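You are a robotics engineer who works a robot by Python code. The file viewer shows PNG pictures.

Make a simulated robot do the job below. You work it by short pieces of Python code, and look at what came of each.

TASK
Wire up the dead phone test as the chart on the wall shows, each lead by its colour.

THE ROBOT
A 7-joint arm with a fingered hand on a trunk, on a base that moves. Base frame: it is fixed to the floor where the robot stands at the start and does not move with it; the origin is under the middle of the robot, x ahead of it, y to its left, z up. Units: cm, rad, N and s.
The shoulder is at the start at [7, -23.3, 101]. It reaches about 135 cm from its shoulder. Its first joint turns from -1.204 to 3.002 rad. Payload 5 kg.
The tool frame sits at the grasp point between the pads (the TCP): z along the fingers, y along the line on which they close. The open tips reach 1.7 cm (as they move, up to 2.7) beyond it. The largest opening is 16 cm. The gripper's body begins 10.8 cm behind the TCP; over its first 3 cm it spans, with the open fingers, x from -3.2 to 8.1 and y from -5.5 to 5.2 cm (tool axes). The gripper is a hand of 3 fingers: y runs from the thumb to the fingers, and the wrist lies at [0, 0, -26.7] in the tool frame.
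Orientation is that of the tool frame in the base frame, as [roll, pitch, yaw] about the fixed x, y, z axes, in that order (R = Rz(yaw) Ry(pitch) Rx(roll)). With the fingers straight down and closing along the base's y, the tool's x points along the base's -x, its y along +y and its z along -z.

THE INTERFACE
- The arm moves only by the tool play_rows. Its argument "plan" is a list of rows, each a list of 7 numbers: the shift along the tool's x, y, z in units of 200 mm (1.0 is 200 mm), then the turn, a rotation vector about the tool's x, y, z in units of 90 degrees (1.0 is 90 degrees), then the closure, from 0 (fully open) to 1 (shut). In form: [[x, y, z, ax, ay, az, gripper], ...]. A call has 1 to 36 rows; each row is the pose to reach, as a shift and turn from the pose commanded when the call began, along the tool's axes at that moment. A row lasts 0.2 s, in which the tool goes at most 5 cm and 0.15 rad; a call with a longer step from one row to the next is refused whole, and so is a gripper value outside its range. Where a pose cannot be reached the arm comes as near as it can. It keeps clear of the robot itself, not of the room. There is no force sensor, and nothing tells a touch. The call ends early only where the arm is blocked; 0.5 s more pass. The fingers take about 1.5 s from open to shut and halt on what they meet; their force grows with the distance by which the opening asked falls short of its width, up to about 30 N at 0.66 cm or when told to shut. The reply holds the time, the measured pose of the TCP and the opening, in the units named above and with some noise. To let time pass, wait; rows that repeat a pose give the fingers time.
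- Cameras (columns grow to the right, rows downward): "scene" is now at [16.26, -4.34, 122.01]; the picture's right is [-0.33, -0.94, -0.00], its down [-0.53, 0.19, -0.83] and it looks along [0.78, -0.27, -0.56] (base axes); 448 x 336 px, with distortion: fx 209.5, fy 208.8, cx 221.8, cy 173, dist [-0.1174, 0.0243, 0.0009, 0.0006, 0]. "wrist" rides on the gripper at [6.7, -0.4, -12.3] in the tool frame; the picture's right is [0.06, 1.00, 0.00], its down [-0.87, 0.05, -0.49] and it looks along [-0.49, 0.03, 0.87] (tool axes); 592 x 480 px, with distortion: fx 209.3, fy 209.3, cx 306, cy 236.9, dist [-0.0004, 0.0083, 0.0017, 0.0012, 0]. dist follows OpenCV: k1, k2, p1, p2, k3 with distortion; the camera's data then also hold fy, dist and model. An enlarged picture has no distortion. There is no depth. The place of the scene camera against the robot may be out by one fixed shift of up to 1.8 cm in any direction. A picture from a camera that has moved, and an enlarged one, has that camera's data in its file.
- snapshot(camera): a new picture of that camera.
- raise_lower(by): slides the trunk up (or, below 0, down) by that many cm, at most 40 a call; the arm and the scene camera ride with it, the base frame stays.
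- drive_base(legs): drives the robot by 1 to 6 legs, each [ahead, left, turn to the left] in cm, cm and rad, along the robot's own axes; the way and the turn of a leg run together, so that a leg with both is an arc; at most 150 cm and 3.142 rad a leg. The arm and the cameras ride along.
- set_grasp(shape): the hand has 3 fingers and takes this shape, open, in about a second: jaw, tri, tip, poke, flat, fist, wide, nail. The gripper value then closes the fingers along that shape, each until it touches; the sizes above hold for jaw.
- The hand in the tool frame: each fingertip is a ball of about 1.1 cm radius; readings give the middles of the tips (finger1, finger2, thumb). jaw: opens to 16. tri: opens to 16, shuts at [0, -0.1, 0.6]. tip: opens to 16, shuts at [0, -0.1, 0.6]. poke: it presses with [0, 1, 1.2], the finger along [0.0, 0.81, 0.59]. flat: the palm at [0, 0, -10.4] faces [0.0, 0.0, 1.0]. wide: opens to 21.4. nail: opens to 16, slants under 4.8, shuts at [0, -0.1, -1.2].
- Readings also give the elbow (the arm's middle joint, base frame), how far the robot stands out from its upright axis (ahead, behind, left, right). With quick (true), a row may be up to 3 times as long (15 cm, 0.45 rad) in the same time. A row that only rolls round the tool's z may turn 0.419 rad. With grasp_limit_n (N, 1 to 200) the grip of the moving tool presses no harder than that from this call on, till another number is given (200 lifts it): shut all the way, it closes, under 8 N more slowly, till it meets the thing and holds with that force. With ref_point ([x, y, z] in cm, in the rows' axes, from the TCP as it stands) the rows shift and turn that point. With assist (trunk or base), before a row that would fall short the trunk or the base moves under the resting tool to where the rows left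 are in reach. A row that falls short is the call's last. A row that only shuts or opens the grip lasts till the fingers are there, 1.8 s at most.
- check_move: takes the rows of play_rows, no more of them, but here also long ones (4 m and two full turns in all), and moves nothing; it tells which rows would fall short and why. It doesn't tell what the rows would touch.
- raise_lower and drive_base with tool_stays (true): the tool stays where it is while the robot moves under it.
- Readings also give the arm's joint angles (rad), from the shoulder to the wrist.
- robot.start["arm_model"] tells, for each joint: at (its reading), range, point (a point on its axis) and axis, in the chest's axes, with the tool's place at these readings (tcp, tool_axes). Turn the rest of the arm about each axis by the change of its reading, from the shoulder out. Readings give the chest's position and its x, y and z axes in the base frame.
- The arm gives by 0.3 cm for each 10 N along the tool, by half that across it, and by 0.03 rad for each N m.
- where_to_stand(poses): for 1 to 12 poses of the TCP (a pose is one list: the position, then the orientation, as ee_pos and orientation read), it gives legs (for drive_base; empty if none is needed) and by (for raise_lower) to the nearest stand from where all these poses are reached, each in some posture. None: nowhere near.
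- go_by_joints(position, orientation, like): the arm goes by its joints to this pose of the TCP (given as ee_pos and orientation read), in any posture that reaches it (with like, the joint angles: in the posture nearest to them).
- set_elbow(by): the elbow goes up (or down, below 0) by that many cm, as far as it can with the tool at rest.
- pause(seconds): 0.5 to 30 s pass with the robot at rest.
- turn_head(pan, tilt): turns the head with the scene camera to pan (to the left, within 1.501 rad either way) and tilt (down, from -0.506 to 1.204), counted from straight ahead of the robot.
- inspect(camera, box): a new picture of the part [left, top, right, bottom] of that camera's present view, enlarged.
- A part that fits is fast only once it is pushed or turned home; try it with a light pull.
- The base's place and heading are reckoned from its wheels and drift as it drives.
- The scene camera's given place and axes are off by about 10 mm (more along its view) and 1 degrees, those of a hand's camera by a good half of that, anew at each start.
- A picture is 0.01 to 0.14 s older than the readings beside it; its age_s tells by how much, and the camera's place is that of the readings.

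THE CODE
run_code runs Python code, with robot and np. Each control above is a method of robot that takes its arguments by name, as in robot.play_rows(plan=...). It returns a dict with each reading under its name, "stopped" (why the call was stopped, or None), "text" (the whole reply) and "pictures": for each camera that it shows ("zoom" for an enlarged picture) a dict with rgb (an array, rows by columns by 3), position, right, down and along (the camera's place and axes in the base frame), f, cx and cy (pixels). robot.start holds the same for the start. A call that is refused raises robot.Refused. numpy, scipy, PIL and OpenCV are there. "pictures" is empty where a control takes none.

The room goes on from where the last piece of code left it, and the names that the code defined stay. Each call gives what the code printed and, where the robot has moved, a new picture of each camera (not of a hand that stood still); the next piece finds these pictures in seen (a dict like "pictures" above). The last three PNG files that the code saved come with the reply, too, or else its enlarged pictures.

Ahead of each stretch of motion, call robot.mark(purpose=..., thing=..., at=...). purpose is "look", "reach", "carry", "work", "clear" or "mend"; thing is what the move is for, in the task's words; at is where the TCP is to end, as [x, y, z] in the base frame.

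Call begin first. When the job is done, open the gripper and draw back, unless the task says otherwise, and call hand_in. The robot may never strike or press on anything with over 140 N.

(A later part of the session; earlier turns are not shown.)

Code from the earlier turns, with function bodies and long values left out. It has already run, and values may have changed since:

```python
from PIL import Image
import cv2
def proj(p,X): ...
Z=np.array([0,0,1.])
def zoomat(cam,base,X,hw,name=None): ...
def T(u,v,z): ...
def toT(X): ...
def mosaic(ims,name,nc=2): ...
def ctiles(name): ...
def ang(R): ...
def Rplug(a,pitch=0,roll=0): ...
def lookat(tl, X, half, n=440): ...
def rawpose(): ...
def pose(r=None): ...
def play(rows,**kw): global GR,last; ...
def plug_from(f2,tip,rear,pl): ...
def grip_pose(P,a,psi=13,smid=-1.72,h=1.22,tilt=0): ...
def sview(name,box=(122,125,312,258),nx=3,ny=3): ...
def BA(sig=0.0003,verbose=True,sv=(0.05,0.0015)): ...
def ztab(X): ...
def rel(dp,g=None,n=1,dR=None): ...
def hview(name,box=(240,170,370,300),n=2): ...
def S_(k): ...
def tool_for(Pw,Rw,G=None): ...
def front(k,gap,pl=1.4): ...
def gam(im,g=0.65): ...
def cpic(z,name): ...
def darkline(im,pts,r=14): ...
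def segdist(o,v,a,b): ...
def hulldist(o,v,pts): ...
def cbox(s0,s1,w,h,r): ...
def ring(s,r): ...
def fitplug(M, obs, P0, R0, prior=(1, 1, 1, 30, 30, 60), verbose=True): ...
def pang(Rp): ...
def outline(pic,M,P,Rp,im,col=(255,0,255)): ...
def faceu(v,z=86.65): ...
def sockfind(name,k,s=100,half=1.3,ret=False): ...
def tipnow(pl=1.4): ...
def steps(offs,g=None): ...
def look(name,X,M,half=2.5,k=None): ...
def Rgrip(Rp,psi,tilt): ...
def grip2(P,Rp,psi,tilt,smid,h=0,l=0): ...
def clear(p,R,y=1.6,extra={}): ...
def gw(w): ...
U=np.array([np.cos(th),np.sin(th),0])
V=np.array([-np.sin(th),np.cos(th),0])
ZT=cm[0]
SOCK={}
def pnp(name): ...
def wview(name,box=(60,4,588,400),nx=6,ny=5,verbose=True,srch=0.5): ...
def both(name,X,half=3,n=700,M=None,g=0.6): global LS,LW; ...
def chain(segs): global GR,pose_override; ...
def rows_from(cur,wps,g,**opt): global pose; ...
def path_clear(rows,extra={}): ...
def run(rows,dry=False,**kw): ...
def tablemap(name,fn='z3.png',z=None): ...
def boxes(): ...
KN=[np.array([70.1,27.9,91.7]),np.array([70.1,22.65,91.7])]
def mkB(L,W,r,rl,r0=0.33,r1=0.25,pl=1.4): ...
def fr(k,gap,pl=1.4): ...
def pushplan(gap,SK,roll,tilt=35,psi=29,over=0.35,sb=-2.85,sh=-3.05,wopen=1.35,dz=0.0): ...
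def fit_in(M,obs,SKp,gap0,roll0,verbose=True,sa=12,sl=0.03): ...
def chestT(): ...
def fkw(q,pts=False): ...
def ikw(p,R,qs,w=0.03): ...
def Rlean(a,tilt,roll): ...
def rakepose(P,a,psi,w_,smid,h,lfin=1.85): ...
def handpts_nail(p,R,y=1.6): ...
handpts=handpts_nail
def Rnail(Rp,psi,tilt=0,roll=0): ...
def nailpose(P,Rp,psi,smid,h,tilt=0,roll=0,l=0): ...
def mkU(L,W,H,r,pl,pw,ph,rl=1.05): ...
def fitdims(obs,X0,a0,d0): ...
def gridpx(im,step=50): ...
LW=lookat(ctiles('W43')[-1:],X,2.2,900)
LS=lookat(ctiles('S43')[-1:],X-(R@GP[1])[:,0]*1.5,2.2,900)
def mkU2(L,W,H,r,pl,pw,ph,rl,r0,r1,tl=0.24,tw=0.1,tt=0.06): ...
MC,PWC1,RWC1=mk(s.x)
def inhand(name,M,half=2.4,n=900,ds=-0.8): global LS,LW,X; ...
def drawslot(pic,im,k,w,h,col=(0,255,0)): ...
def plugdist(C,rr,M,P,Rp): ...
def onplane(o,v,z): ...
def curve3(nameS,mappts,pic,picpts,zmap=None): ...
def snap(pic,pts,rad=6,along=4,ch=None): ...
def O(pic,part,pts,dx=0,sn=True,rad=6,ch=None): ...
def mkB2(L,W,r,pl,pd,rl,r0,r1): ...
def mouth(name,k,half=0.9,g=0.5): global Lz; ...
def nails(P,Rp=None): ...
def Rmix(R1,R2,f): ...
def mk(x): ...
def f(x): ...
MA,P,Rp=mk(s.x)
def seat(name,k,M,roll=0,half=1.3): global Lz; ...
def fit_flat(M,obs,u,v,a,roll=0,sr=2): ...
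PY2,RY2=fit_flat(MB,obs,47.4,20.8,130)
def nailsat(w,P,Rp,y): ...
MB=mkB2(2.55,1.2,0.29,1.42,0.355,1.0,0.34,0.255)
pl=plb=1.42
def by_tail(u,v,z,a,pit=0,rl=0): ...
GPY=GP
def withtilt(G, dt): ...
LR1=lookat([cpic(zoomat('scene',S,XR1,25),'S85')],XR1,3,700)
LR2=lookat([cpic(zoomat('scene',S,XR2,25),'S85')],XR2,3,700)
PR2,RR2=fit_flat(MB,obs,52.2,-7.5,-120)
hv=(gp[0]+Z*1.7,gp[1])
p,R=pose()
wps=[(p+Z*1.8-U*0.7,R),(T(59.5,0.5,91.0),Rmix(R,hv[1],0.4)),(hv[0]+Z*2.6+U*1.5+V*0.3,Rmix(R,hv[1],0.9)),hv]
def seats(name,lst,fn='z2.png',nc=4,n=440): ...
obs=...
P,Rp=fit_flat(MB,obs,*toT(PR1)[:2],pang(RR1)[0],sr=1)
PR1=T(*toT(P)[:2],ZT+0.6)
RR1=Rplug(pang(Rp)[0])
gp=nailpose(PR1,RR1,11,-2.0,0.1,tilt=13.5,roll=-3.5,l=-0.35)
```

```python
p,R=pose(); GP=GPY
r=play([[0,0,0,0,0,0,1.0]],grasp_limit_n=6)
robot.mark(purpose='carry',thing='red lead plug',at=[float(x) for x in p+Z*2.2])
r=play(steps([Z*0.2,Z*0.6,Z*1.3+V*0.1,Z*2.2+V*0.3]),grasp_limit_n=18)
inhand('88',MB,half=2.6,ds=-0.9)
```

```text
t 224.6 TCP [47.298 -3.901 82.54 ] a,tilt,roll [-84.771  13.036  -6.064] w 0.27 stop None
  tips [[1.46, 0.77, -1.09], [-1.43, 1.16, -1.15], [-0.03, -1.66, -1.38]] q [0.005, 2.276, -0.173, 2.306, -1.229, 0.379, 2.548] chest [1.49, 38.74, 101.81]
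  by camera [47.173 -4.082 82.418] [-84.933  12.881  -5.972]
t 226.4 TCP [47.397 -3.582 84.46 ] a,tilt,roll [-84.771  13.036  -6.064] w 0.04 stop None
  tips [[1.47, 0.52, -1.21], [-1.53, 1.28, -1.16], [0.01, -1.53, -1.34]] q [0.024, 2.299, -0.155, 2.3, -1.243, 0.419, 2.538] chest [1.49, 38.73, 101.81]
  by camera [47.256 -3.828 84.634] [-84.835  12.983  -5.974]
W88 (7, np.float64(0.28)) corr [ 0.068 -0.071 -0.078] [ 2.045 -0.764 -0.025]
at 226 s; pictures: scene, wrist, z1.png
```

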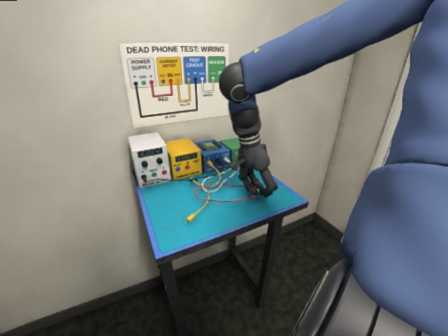

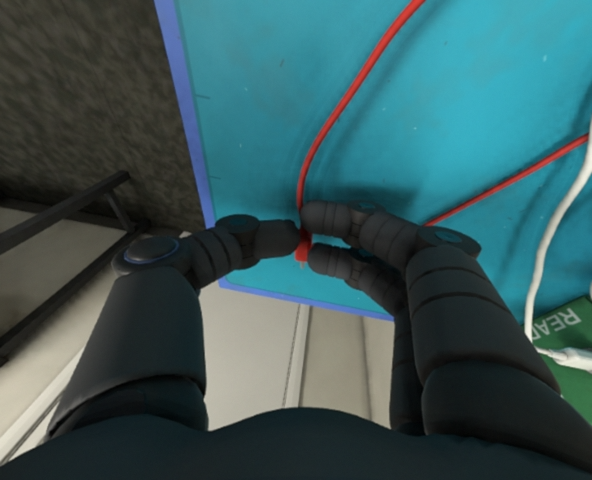

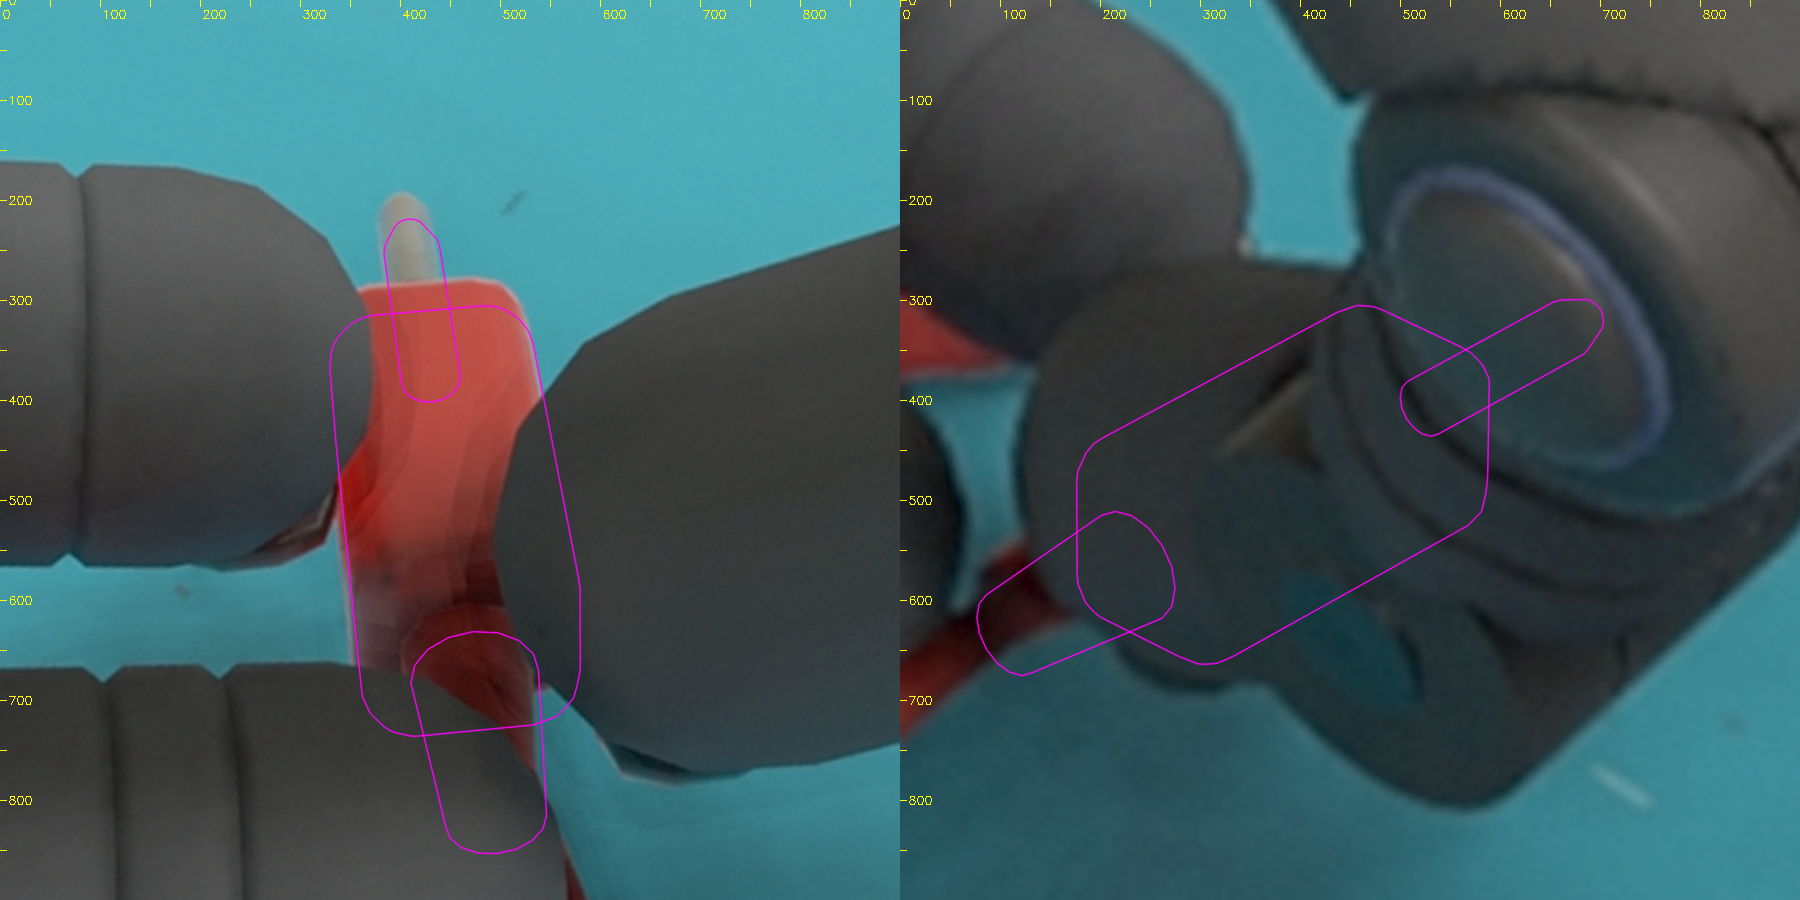

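```python
obs=[O(LW,'body',[(380,286),(460,278),(497,281),(522,302),(533,345),(539,380),(338,540),(344,595),(350,645)],ch=1),
 O(LW,'pin',[(377,228),(383,270),(431,225),(438,268),(401,191)],sn=False),O(LW,'rel',[(534,710),(535,750)],ch=1),
 O(LS,'rel',[(1005,542),(1030,636),(1060,624)],900,rad=7,ch=1)]
p,R=pose()
P,Rp=fitplug(MB,obs,p+R@GP[0],R@GP[1],prior=(.5,.5,.5,20,15,25)); nails(P,Rp)
mosaic([gridpx(outline(l,MB,P,Rp,gam(l['rgb'],0.7))) for l in (LW,LS)],'z1.png')
GP=(R.T@(P-p),R.T@Rp)
for rl in (-8,-12,-15,-18):
    wf=tool_for(SOCK['PS+'],Rplug(0,0,rl)); print(rl,ang(wf[1]).round(1),clear(*wf,1.3),round(plugdist(*handpts(*wf,1.3),MB,SOCK['PS-'],Rplug(0,0,40)),2))
ims=[]
for n in ('S86',):
    S=robot.snapshot(camera='scene')['pictures']['scene']; Xk=T(70.5,25.3,89)
    l=lookat([cpic(zoomat('scene',S,Xk,30),'S88')],Xk,6,900); im=gam(l['rgb'],0.7).copy()
    for K in KN:
        for uu in (K[0],71.488):
            uv=proj(l,np.array([T(uu,K[1]+1.05*np.cos(t),K[2]+1.05*np.sin(t)) for t in np.linspace(0,6.28,30)])); cv2.polylines(im,[(uv*16).astype(np.int32)],True,(0,255,0),1,cv2.LINE_AA,4)
    Image.fromarray(outline(l,MB,SOCK['PS-'],Rplug(0,0,40),im)).save('z2.png')
print(KN)
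```

```text
res [-0.01 -0.01 -0.01 -0.01  0.    0.   -0.01  0.   -0.   -0.01 -0.01 -0.01 -0.01  0.02  0.   -0.   -0.03 -0.02 -0.01]
front [47.542 -6.496 84.649] tip [47.694 -7.906 84.573] a,pitch,roll [-83.816  -3.07   -1.614] sig [0.025 0.065 0.059] [0.23  0.865 1.741]
rear ball [-4.54  0.68  0.54] nail front corner [-3.72 -0.2  -0.15]
front ball [-1.62  1.42  1.25] nail front corner [-0.8   0.55  0.57]
thumb ball [-3.22 -1.36  1.22] nail front corner [-2.29 -0.66  0.17]
-8 [ -1.4  16.4 -12.3] {'PS': 0.48, 'meter': 2.12, 'knob0': -0.01, 'knob1': 1.83, 'mat': 3.46} 0.88
-12 [ -1.4  16.8 -16.3] {'PS': 0.48, 'meter': 2.12, 'knob0': 0.22, 'knob1': 1.95, 'mat': 3.16} 0.43
-15 [ -1.4  17.1 -19.3] {'PS': 0.48, 'meter': 2.12, 'knob0': 0.28, 'knob1': 2.04, 'mat': 2.95} 0.09
-18 [ -1.5  17.6 -22.3] {'PS': 0.48, 'meter': 2.13, 'knob0': 0.45, 'knob1': 2.06, 'mat': 2.73} -0.24
[array([70.1, 27.9, 91.7]), array([70.1 , 22.65, 91.7 ])]
at 226 s; pictures: z1.png, z2.png
```

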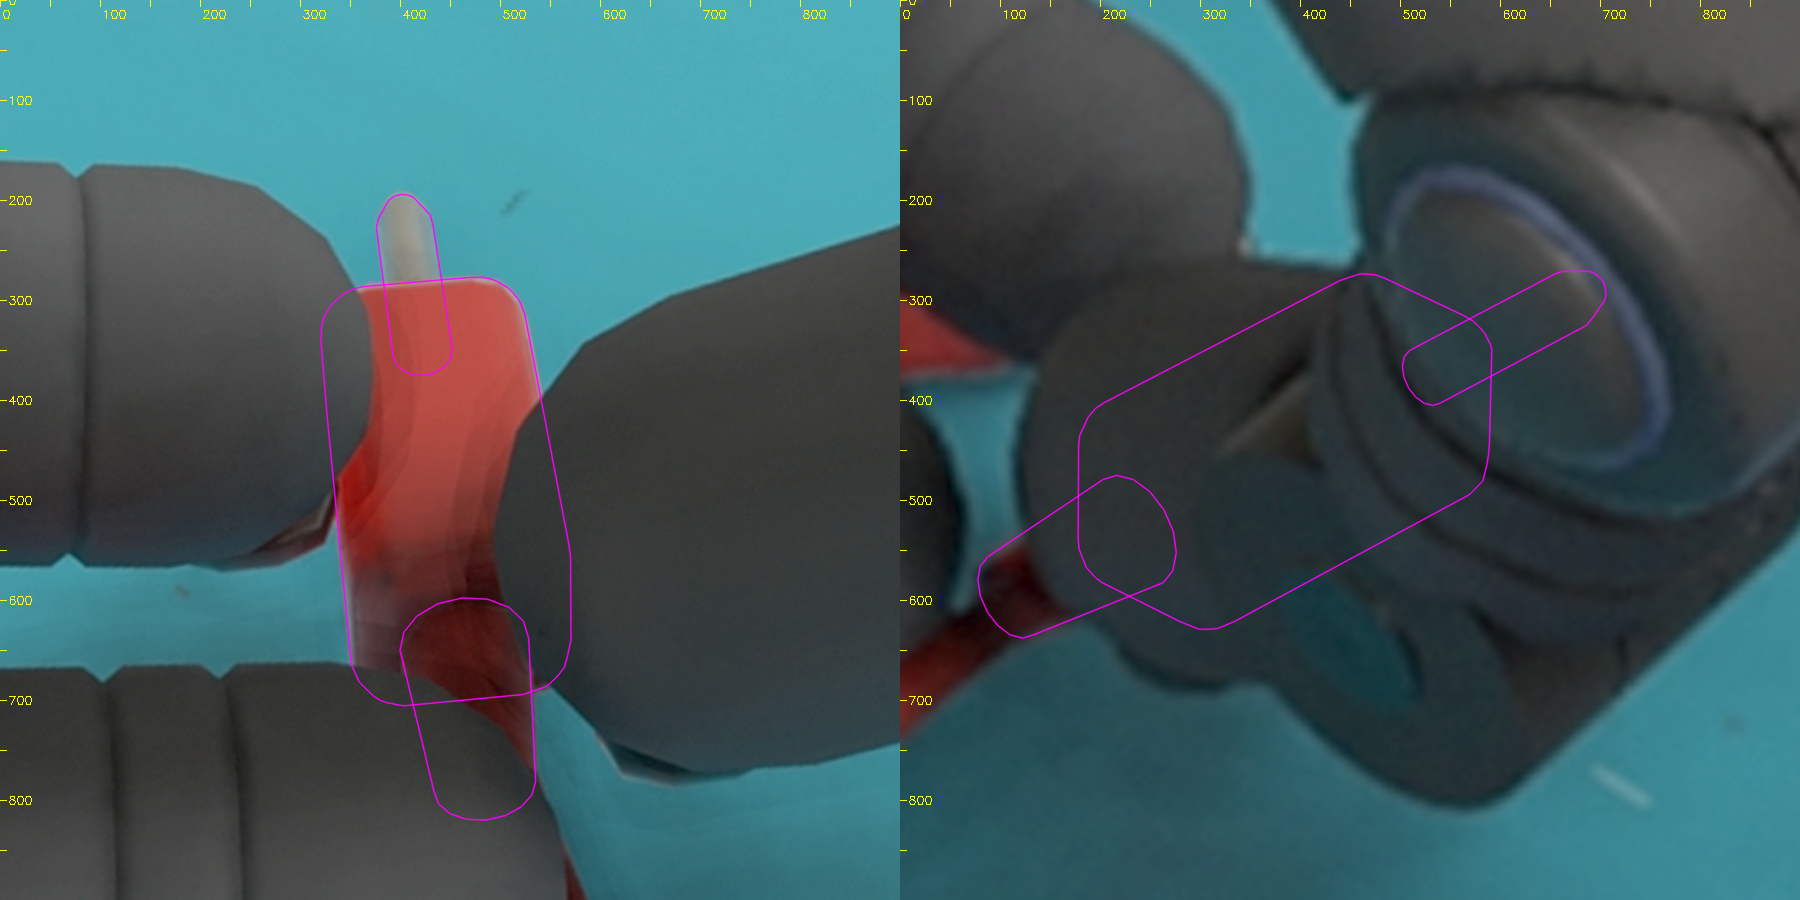

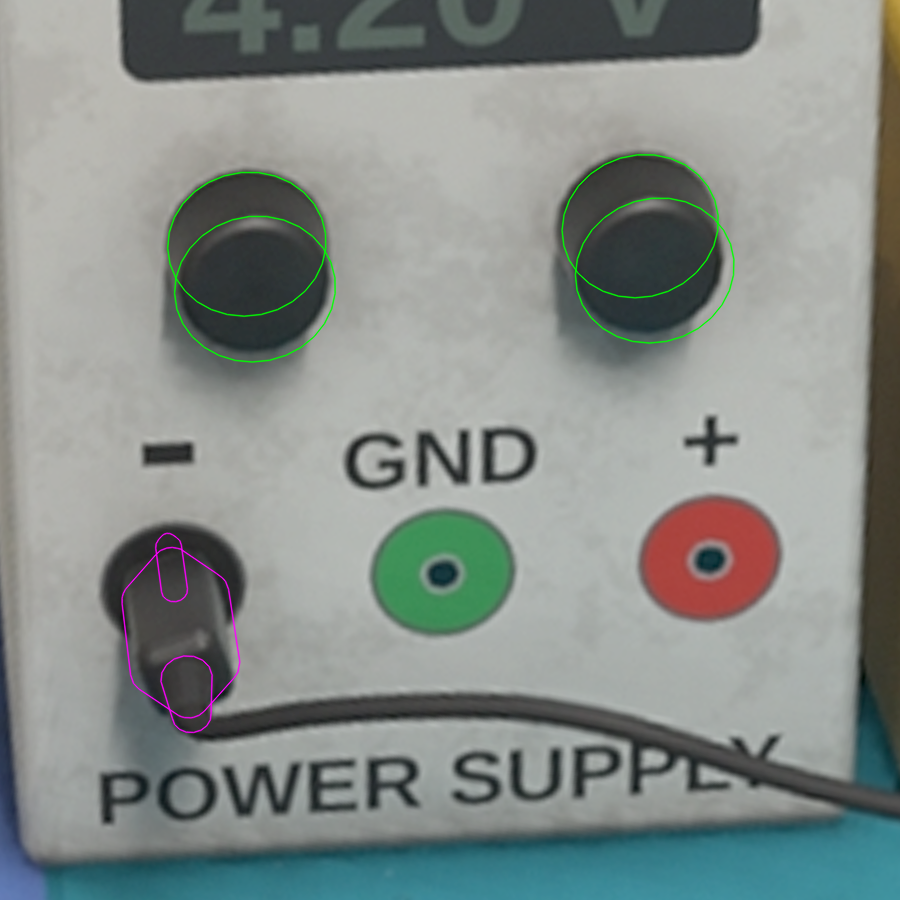

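```python
print(pose()); print(GP); print(pl,plb); print(SOCK)
s=robot.snapshot(camera='scene')
```

```text
(array([ 42.561, -20.946,  84.619]), array([[ 0.256,  0.953, -0.161],
       [ 0.941, -0.284, -0.183],
       [-0.22 , -0.105, -0.97 ]]))
(array([-2.75 , -0.005,  0.595]), array([[-0.962,  0.002, -0.272],
       [ 0.024,  0.997, -0.076],
       [ 0.271, -0.079, -0.959]]))
1.42 1.42
{'PS-': array([77.137,  0.443, 86.615]), 'GND': array([75.77 , -2.987, 86.614]), 'PS+': array([74.402, -6.418, 86.611]), 'VOLT': array([ 72.481, -11.236,  86.609]), 'IN': array([ 71.11 , -14.675,  86.607]), 'OUT': array([ 69.74 , -18.111,  86.609]), 'C+': array([ 67.816, -22.936,  86.61 ]), 'C-': array([ 66.447, -26.37 ,  86.618]), 'DATA': array([ 65.077, -29.806,  86.62 ]), 'PHONE': array([ 62.895, -35.278,  86.614]), 'PC': array([ 61.198, -39.536,  86.625])}
at 226 s; pictures: none, as the robot has not moved
```

```python
both('89',tipnow(-1.5),3,700)
tablemap('S89')
S=robot.snapshot(camera='scene')['pictures']['scene']
Image.fromarray(gam(lookat(ctiles('S89')[:-1],T(60,16,84),22,1100)['rgb'],0.7)).save('z2.png')
p,R=pose(); print(toT(p),ang(R), toT(p+R@GP[0]), pang(R@GP[1]))
```

```text
W89 (7, np.float64(0.28)) corr [ 0.069 -0.066 -0.094] [ 2.415 -1.101 -0.016]
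[47.288 -3.683 84.631] [-84.879  12.854  -6.029] [47.537 -6.486 84.66 ] [-83.832  -3.088  -1.629]
at 226 s; pictures: z1.png, z3.png, z2.png
```

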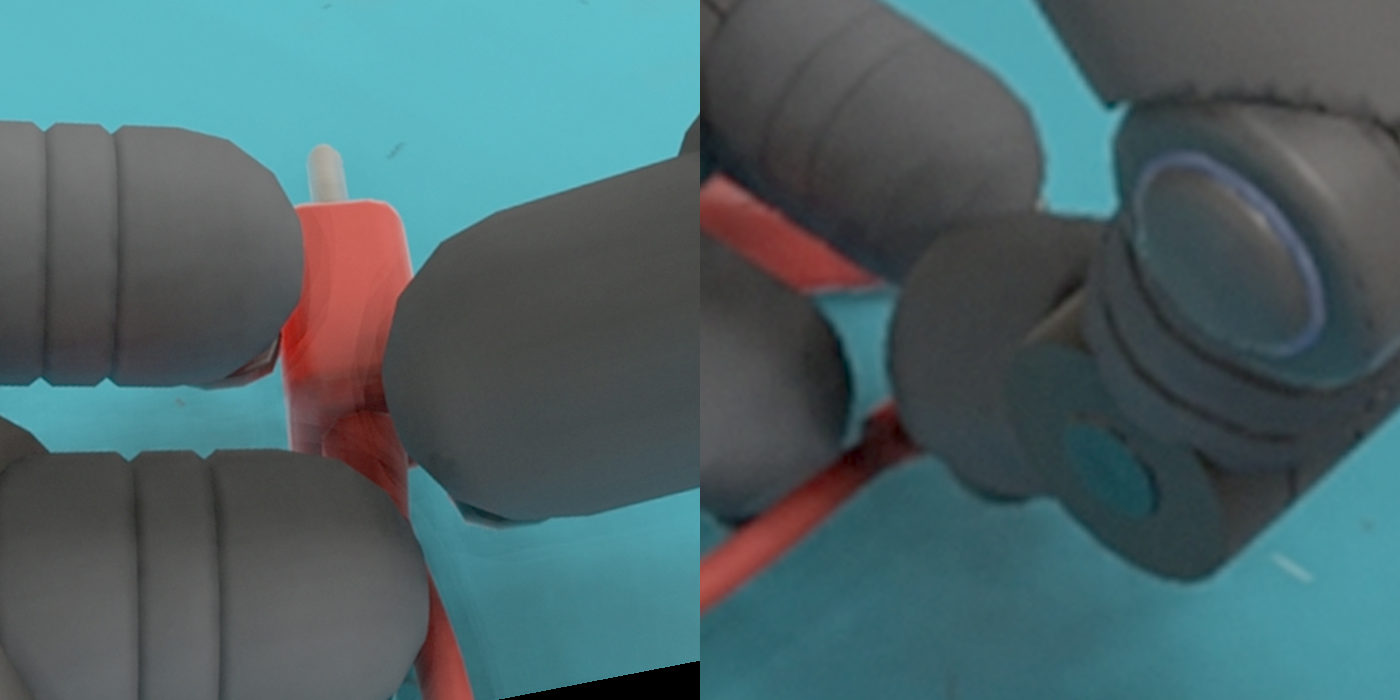

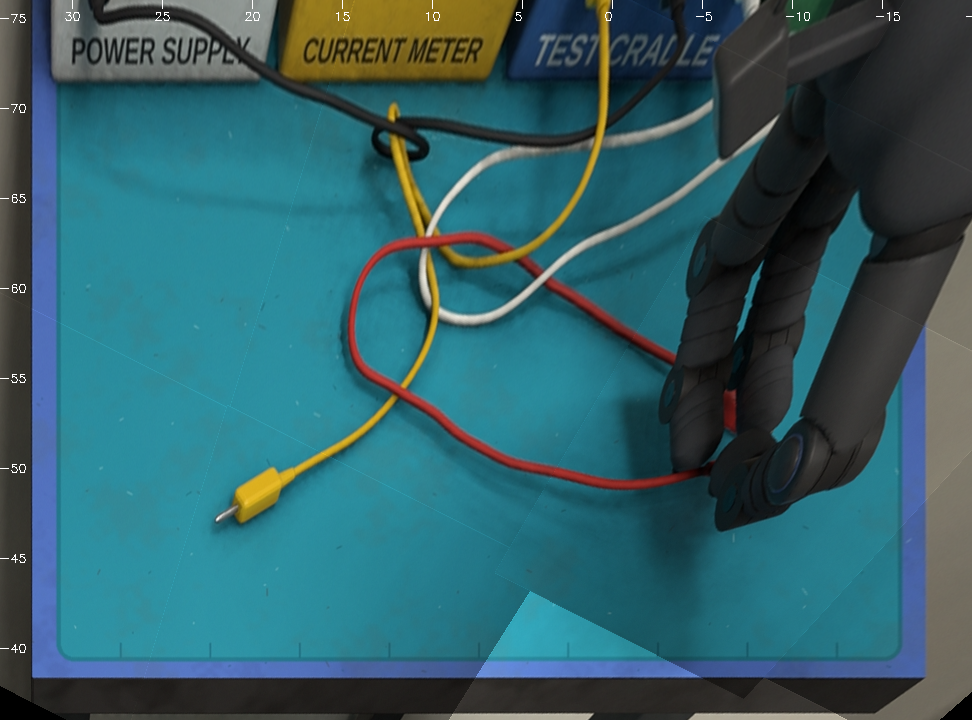

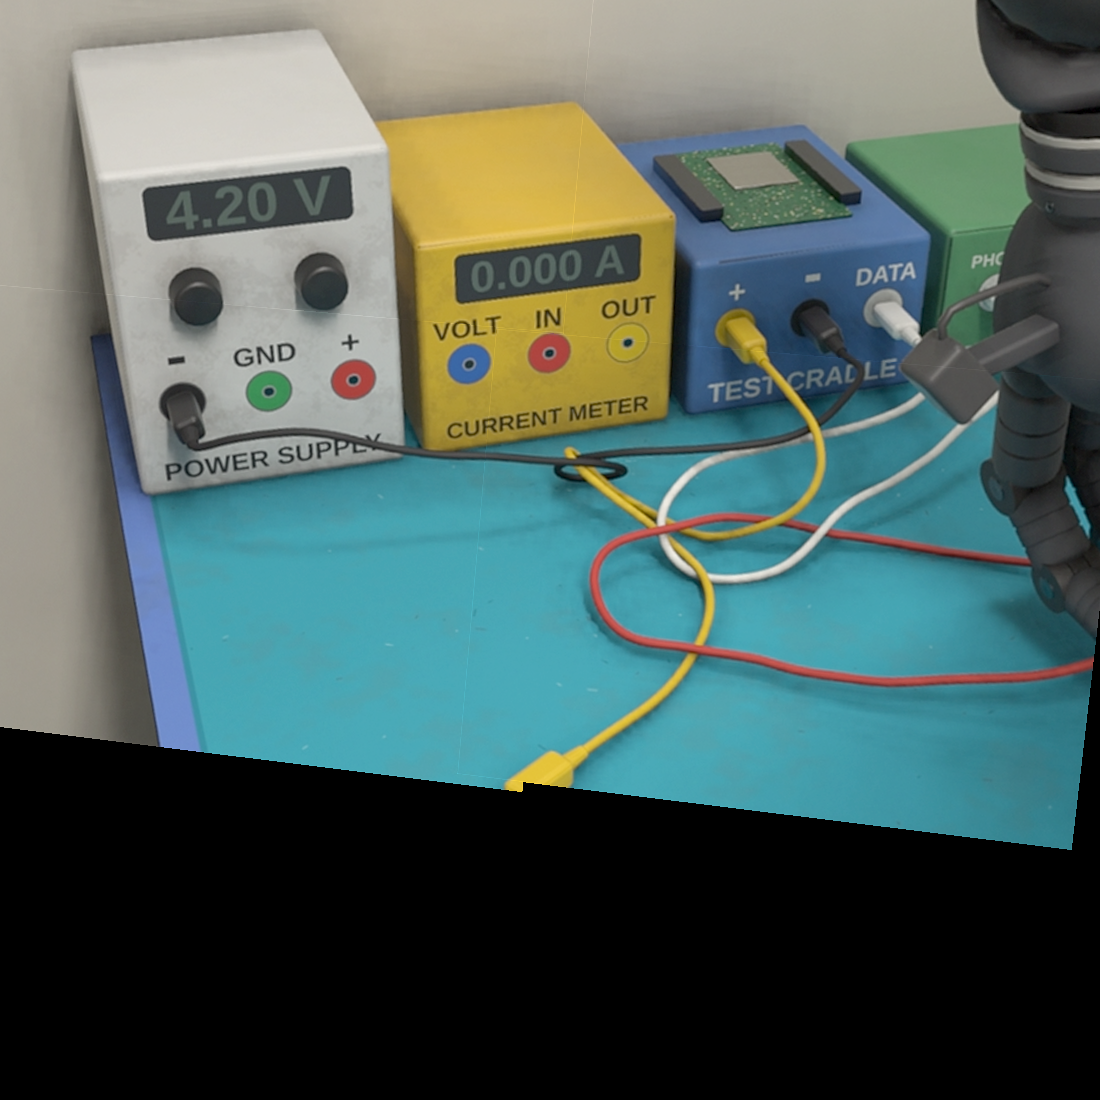

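```python
def carry1(gap=1.2):
    w=[by_tail(48.2,-1.5,87.0,-76,-2,-3),by_tail(50.5,4,89.5,-58,-2,-5),by_tail(54,11,90.3,-36,-1,-8),by_tail(58,17.3,89.3,-15,0,-10),by_tail(61.8,20.8,87.5,-3,0,-12),tool_for(fr('PS+',gap+1.0,pl)+Z*0.25,Rplug(0,1,-12)),tool_for(fr('PS+',gap,pl)+Z*0.2,Rplug(0,1,-12))]
    return w
w=carry1()
for a in w: print(toT(a[0]),ang(a[1]),clear(*a))
rows=chain([(w,None,dict(vmax=2.6,wmax=0.11))])
run(rows,dry=True)
```

```text
[48.426 -2.202 86.792] [-77.117  14.018  -7.378] {'mat': 4.2}
[50.927  3.398 89.291] [-59.052  14.126  -9.376] {'mat': 6.55}
[54.618 10.592 90.102] [-37.177  15.362 -12.355] {'mat': 7.1}
[58.725 17.134 89.113] [-16.407  16.585 -14.332] {'mat': 5.92}
[62.543 20.781 87.313] [ -4.421  16.788 -16.332] {'mat': 3.97}
[65.065 21.613 86.625] [ -1.713  17.864 -16.304] {'mat': 3.25}
[66.065 21.613 86.575] [ -1.713  17.864 -16.304] {'knob0': 2.63, 'mat': 3.2}
17 rows; every row is in reach {'mat': 2.8, 'knob0': 2.62, 'knob1': 2.99}
at 226 s; pictures: scene, wrist
```

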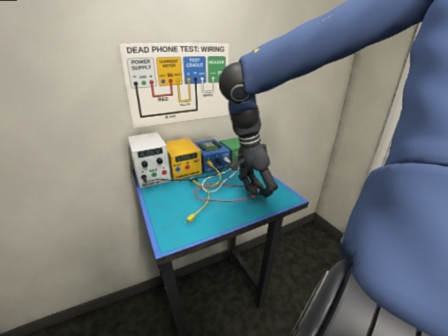

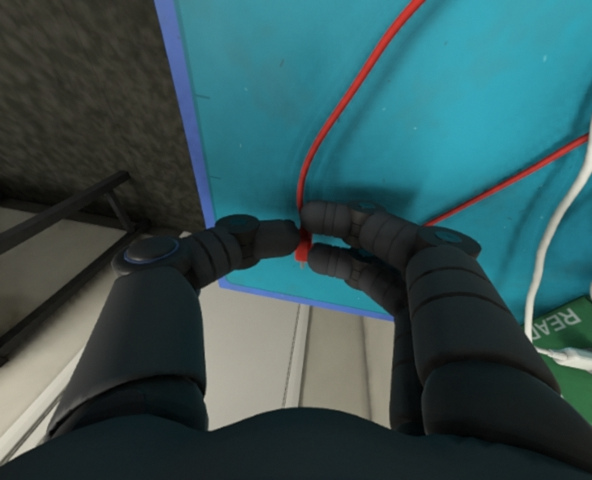

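```python
w=carry1(0.7)
p_end=w[-1][0]
robot.mark(purpose='carry',thing='red lead to power supply +',at=[float(x) for x in p_end])
rows=chain([(w,None,dict(vmax=2.6,wmax=0.11))])
run(rows)
inhand('90',MB,half=2.6,ds=0.2)
tablemap('S90')
```

```text
17 rows; every row is in reach {'mat': 2.8, 'PS': 2.61, 'knob0': 2.15, 'knob1': 2.65}
t 230.3 TCP [66.576 21.516 86.46 ] a,tilt,roll [ -1.695  17.794 -16.114] w 0.01 stop None
  tips [[1.51, 0.53, -1.22], [-1.53, 1.28, -1.16], [0.02, -1.43, -1.26]] q [-0.534, 2.503, 0.49, 2.107, -1.204, 0.195, 1.464] chest [1.78, 38.79, 101.97]
  by camera [66.642 21.568 86.437] [ -1.599  17.762 -16.084]
W90 (23, np.float64(0.26)) corr [-0.061  0.064 -0.003] [ 1.462 -1.757 -0.357]
at 241 s; pictures: scene, wrist, z1.png, z3.png
```

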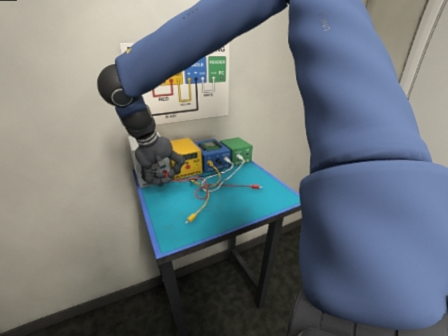

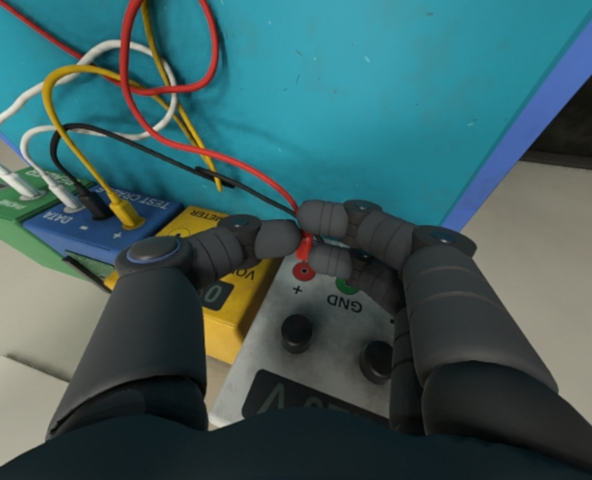

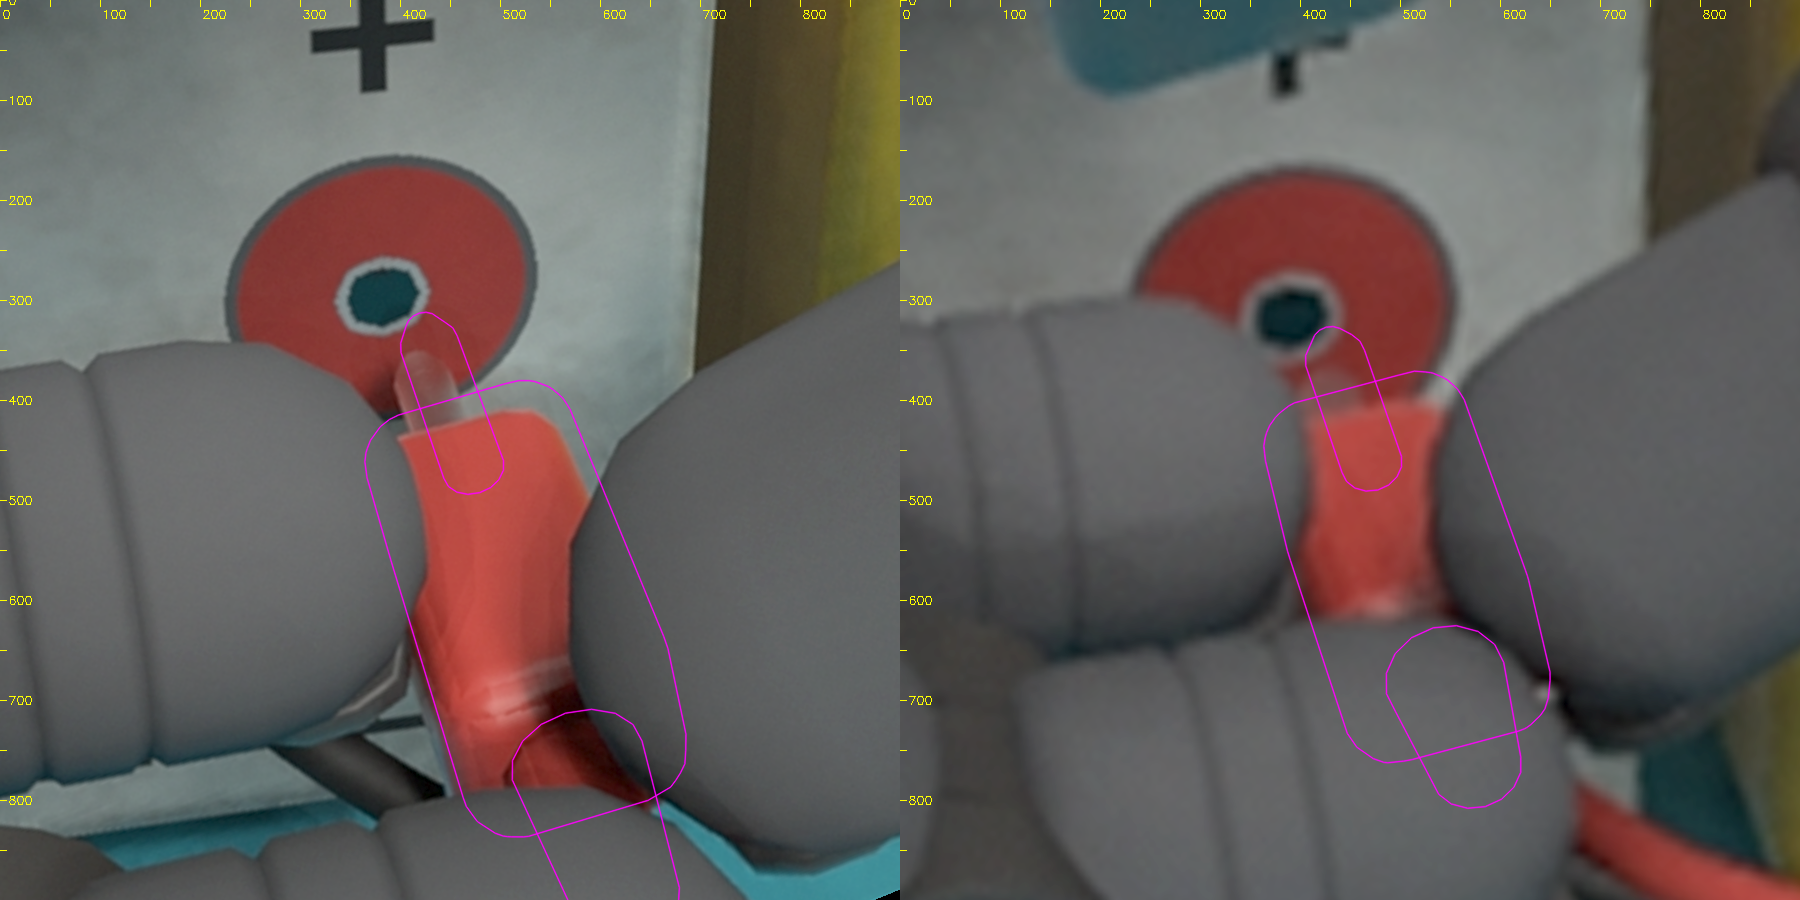

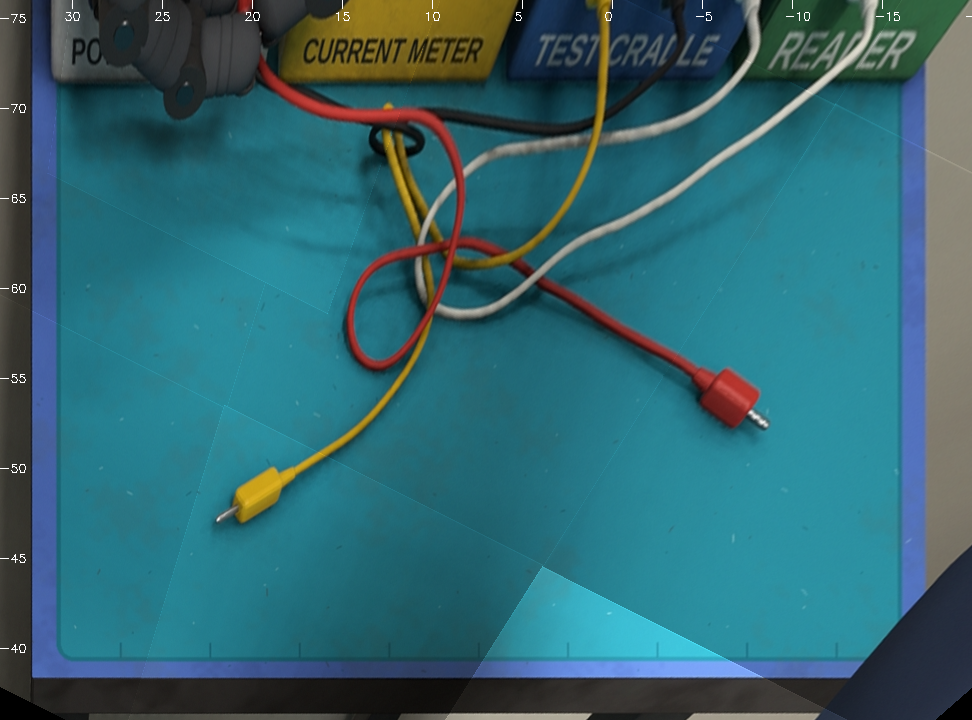

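```python
S=robot.snapshot(camera='scene')['pictures']['scene']
ims=[]
for X_ in (PR2-RR2[:,0]*1.0,PY2-RY2[:,0]*1.0):
    l=lookat([cpic(zoomat('scene',S,X_,25),'S90')],X_,3.2,800)
    ims.append(gridpx(gam(l['rgb'],0.7)))
mosaic(ims,'z2.png')
print(toT(PR2),pang(RR2),toT(PY2),pang(RY2)); print({k:(v if np.isscalar(v) else (v[0].min(0),v[0].max(0),v[1])) for k,v in MB.items()})
```

```text
[52.389 -7.384 82.729] [-124.333   -0.697    1.541] [47.346 21.021 82.725] [131.625   1.269   0.882]
{'body': (array([-2.26, -0.31, -0.31]), array([-0.29,  0.31,  0.31]), 0.29), 'pin': (array([-0.1  , -0.177, -0.177]), array([1.42 , 0.177, 0.177]), 0.0), 'rel': (array([-3.55, -0.34, -0.34]), array([-2.55,  0.34,  0.34]), 0.0), 'end': (array([-3.55 , -0.255, -0.255]), array([-3.55 ,  0.255,  0.255]), 0.0), 'tail': (array([-3.551, -0.001, -0.001]), array([-3.55 ,  0.001,  0.001]), 0.0), 'pl': 1.42, 'H': 1.2, 'W': 1.2}
at 241 s; pictures: z2.png
```

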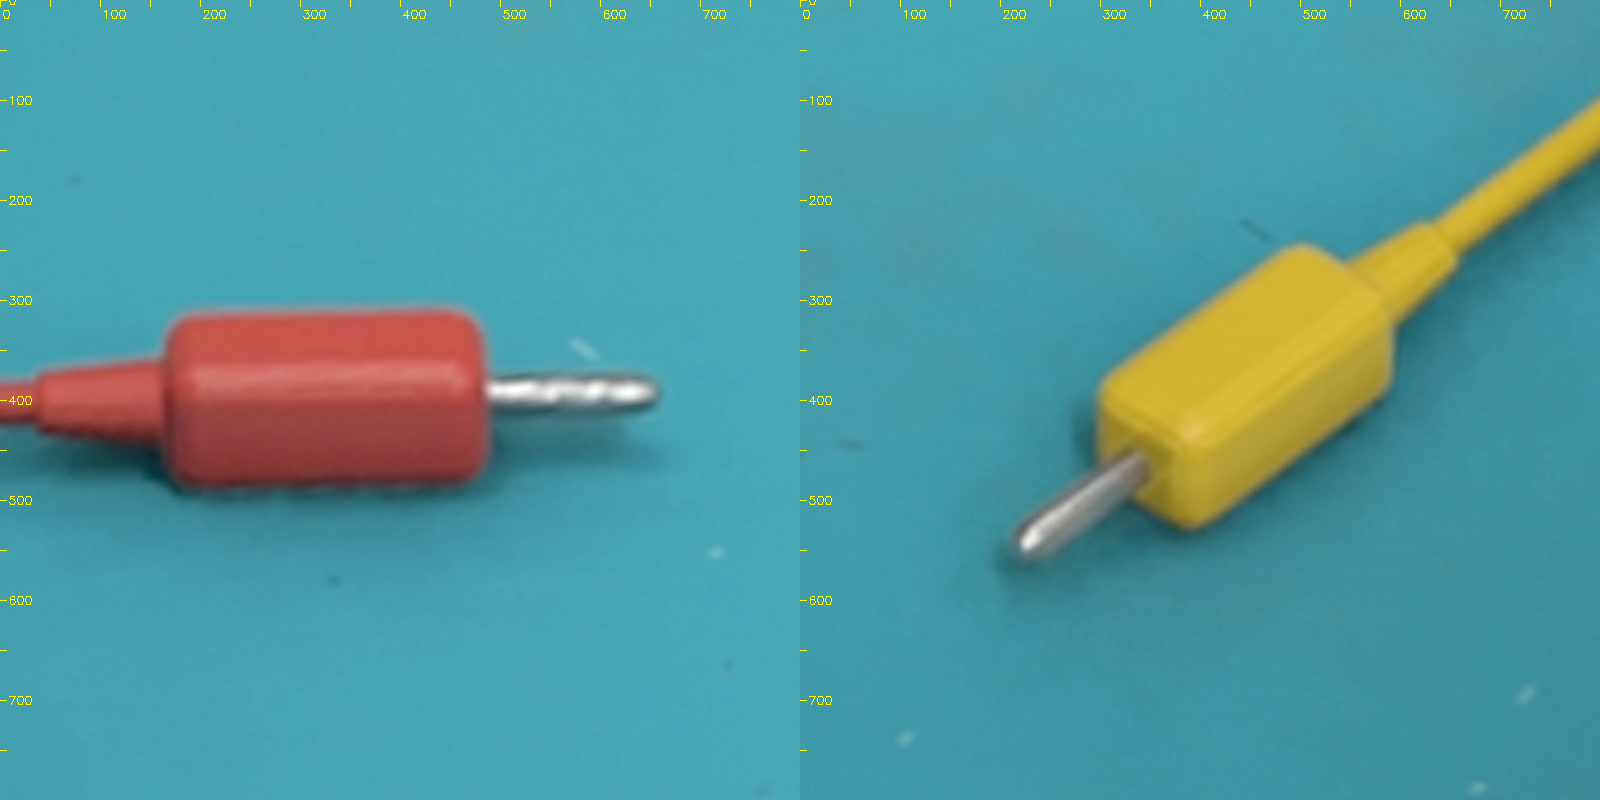

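```python
p,R=pose()
obs=[O(LW,'body',[(415,433),(450,424),(490,413),(525,411),(550,421),(570,452),(584,484)],ch=0),
     O(LW,'body',[(418,630),(436,695),(451,760)],ch=0),
     O(LW,'pin',[(396,385),(405,412),(413,351),(436,362),(452,396)],sn=False),
     O(LS,'body',[(1325,416),(1360,408),(1400,403),(1430,405)],900,rad=7,ch=0)]
P,Rp=fitplug(MB,obs,p+R@GP[0],R@GP[1],prior=(0.3,0.3,0.3,4,6,4))
mosaic([gridpx(outline(l,MB,P,Rp,gam(l['rgb'],0.7))) for l in (LW,LS)],'z1.png')
print(toT(SOCK['PS+'])); nails(P,Rp)
mouth('90','PS+',half=1.0)
```

```text
res [ 0.02  0.   -0.01 -0.02 -0.01 -0.   -0.   -0.04 -0.02  0.01 -0.02 -0.02  0.01 -0.01 -0.03  0.    0.01  0.01 -0.04]
front [69.452 21.505 86.536] tip [70.871 21.53  86.481] a,pitch,roll [  0.99   -2.208 -14.457] sig [0.083 0.053 0.063] [0.447 0.826 2.376]
[71.488 21.592 86.611]
rear ball [-4.56  0.72  0.54] nail front corner [-3.74 -0.15 -0.15]
front ball [-1.62  1.33  1.43] nail front corner [-0.8   0.46  0.74]
thumb ball [-3.27 -1.3   1.11] nail front corner [-2.28 -0.58  0.14]
at 241 s; pictures: z1.png, z2.png
```

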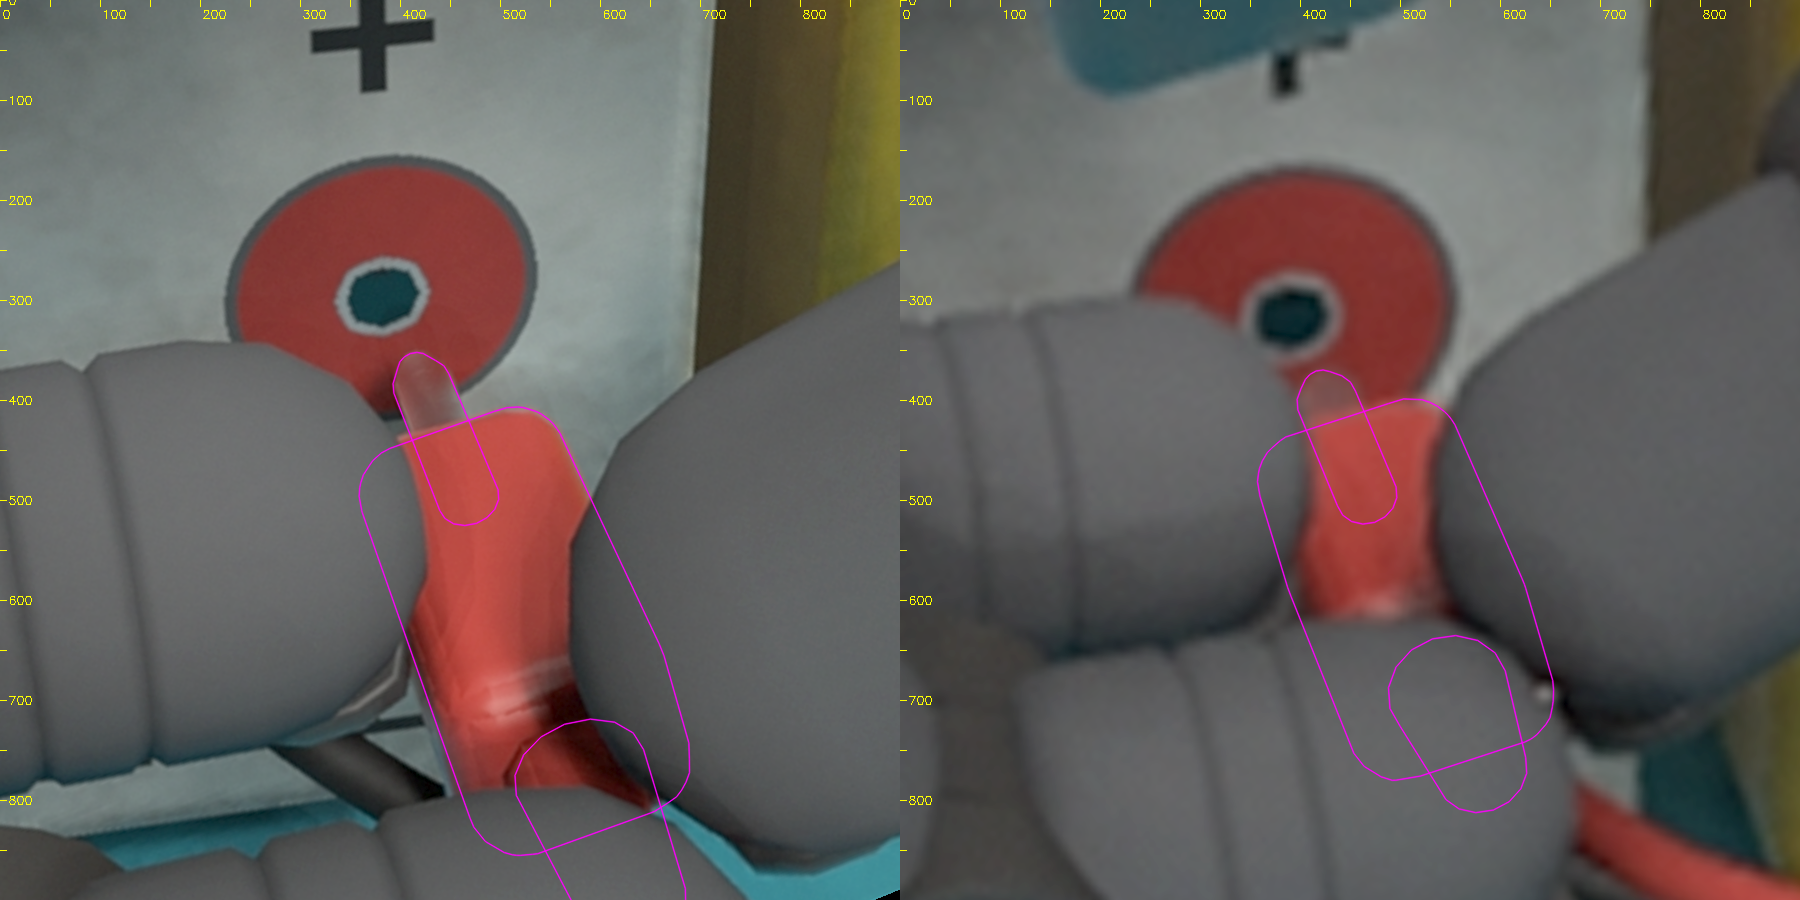

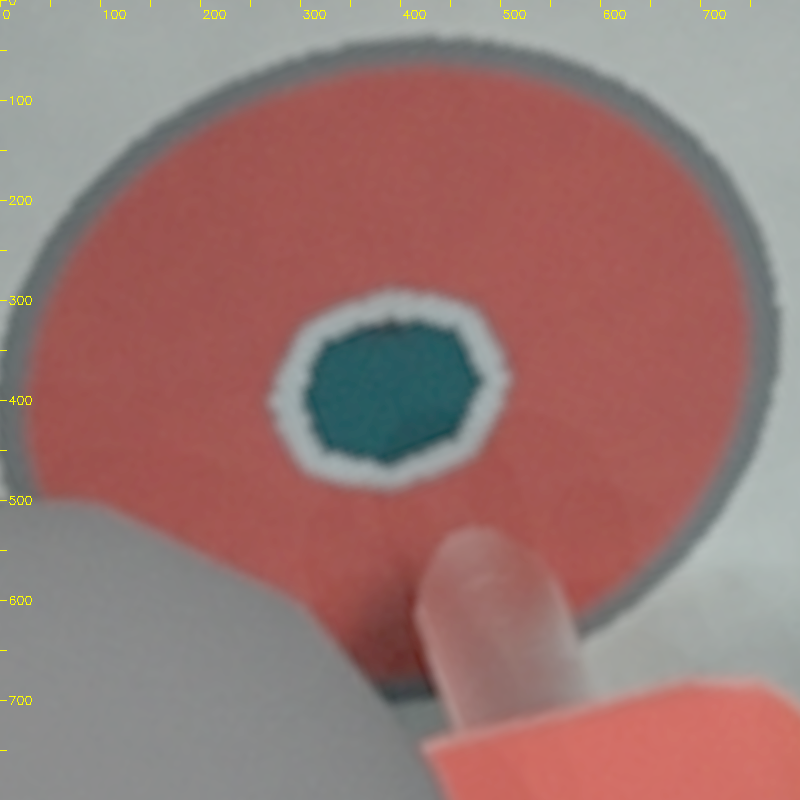

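```python
p,R=pose(); GP=(R.T@(P-p),R.T@Rp)
rl=pang(Rp)[2]
tg=tool_for(fr('PS+',0.28,pl),Rplug(0,-0.3,rl+0.5))
seatp=tool_for(SOCK['PS+'],Rplug(0,-0.3,rl+0.5))
print(toT(tg[0]),ang(tg[1]),clear(*tg),clear(*seatp), plugdist(*handpts(*seatp,1.6),MB,SOCK['PS-'],Rplug(0,0,-12)))
robot.mark(purpose='carry',thing='red lead to power supply +',at=[float(x) for x in tg[0]])
run(chain([([tg],None,dict(vmax=0.35,wmax=0.025))]))
inhand('91',MB,half=2.6,ds=0.2); mouth('91','PS+'); print(toT(tipnow(pl)))
```

```text
[67.011 21.629 86.49 ] [ -3.225  19.685 -15.574] {'PS': 2.1, 'knob0': 1.72, 'knob1': 2.47, 'mat': 3.11} {'PS': 0.4, 'meter': 2.27, 'knob0': 0.24, 'knob1': 1.89, 'mat': 3.11} 0.31014131404531486
2 rows; every row is in reach {'PS': 2.12, 'knob0': 1.71, 'knob1': 2.41, 'mat': 3.19}
t 241.6 TCP [66.925 21.827 86.6  ] a,tilt,roll [ -3.02   19.679 -15.625] w 0.01 stop None
  tips [[1.49, 0.39, -1.17], [-1.53, 1.28, -1.16], [0.02, -1.43, -1.26]] q [-0.534, 2.503, 0.492, 2.117, -1.201, 0.166, 1.501] chest [1.78, 38.79, 101.97]
  by camera [66.842 21.756 86.605] [ -3.095  19.532 -15.464]
W91 (21, np.float64(0.22)) corr [-0.06   0.     0.135] [-0.353 -1.071 -1.714]
[71.145 21.632 86.651]
at 245 s; pictures: scene, wrist, z1.png, z2.png
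```

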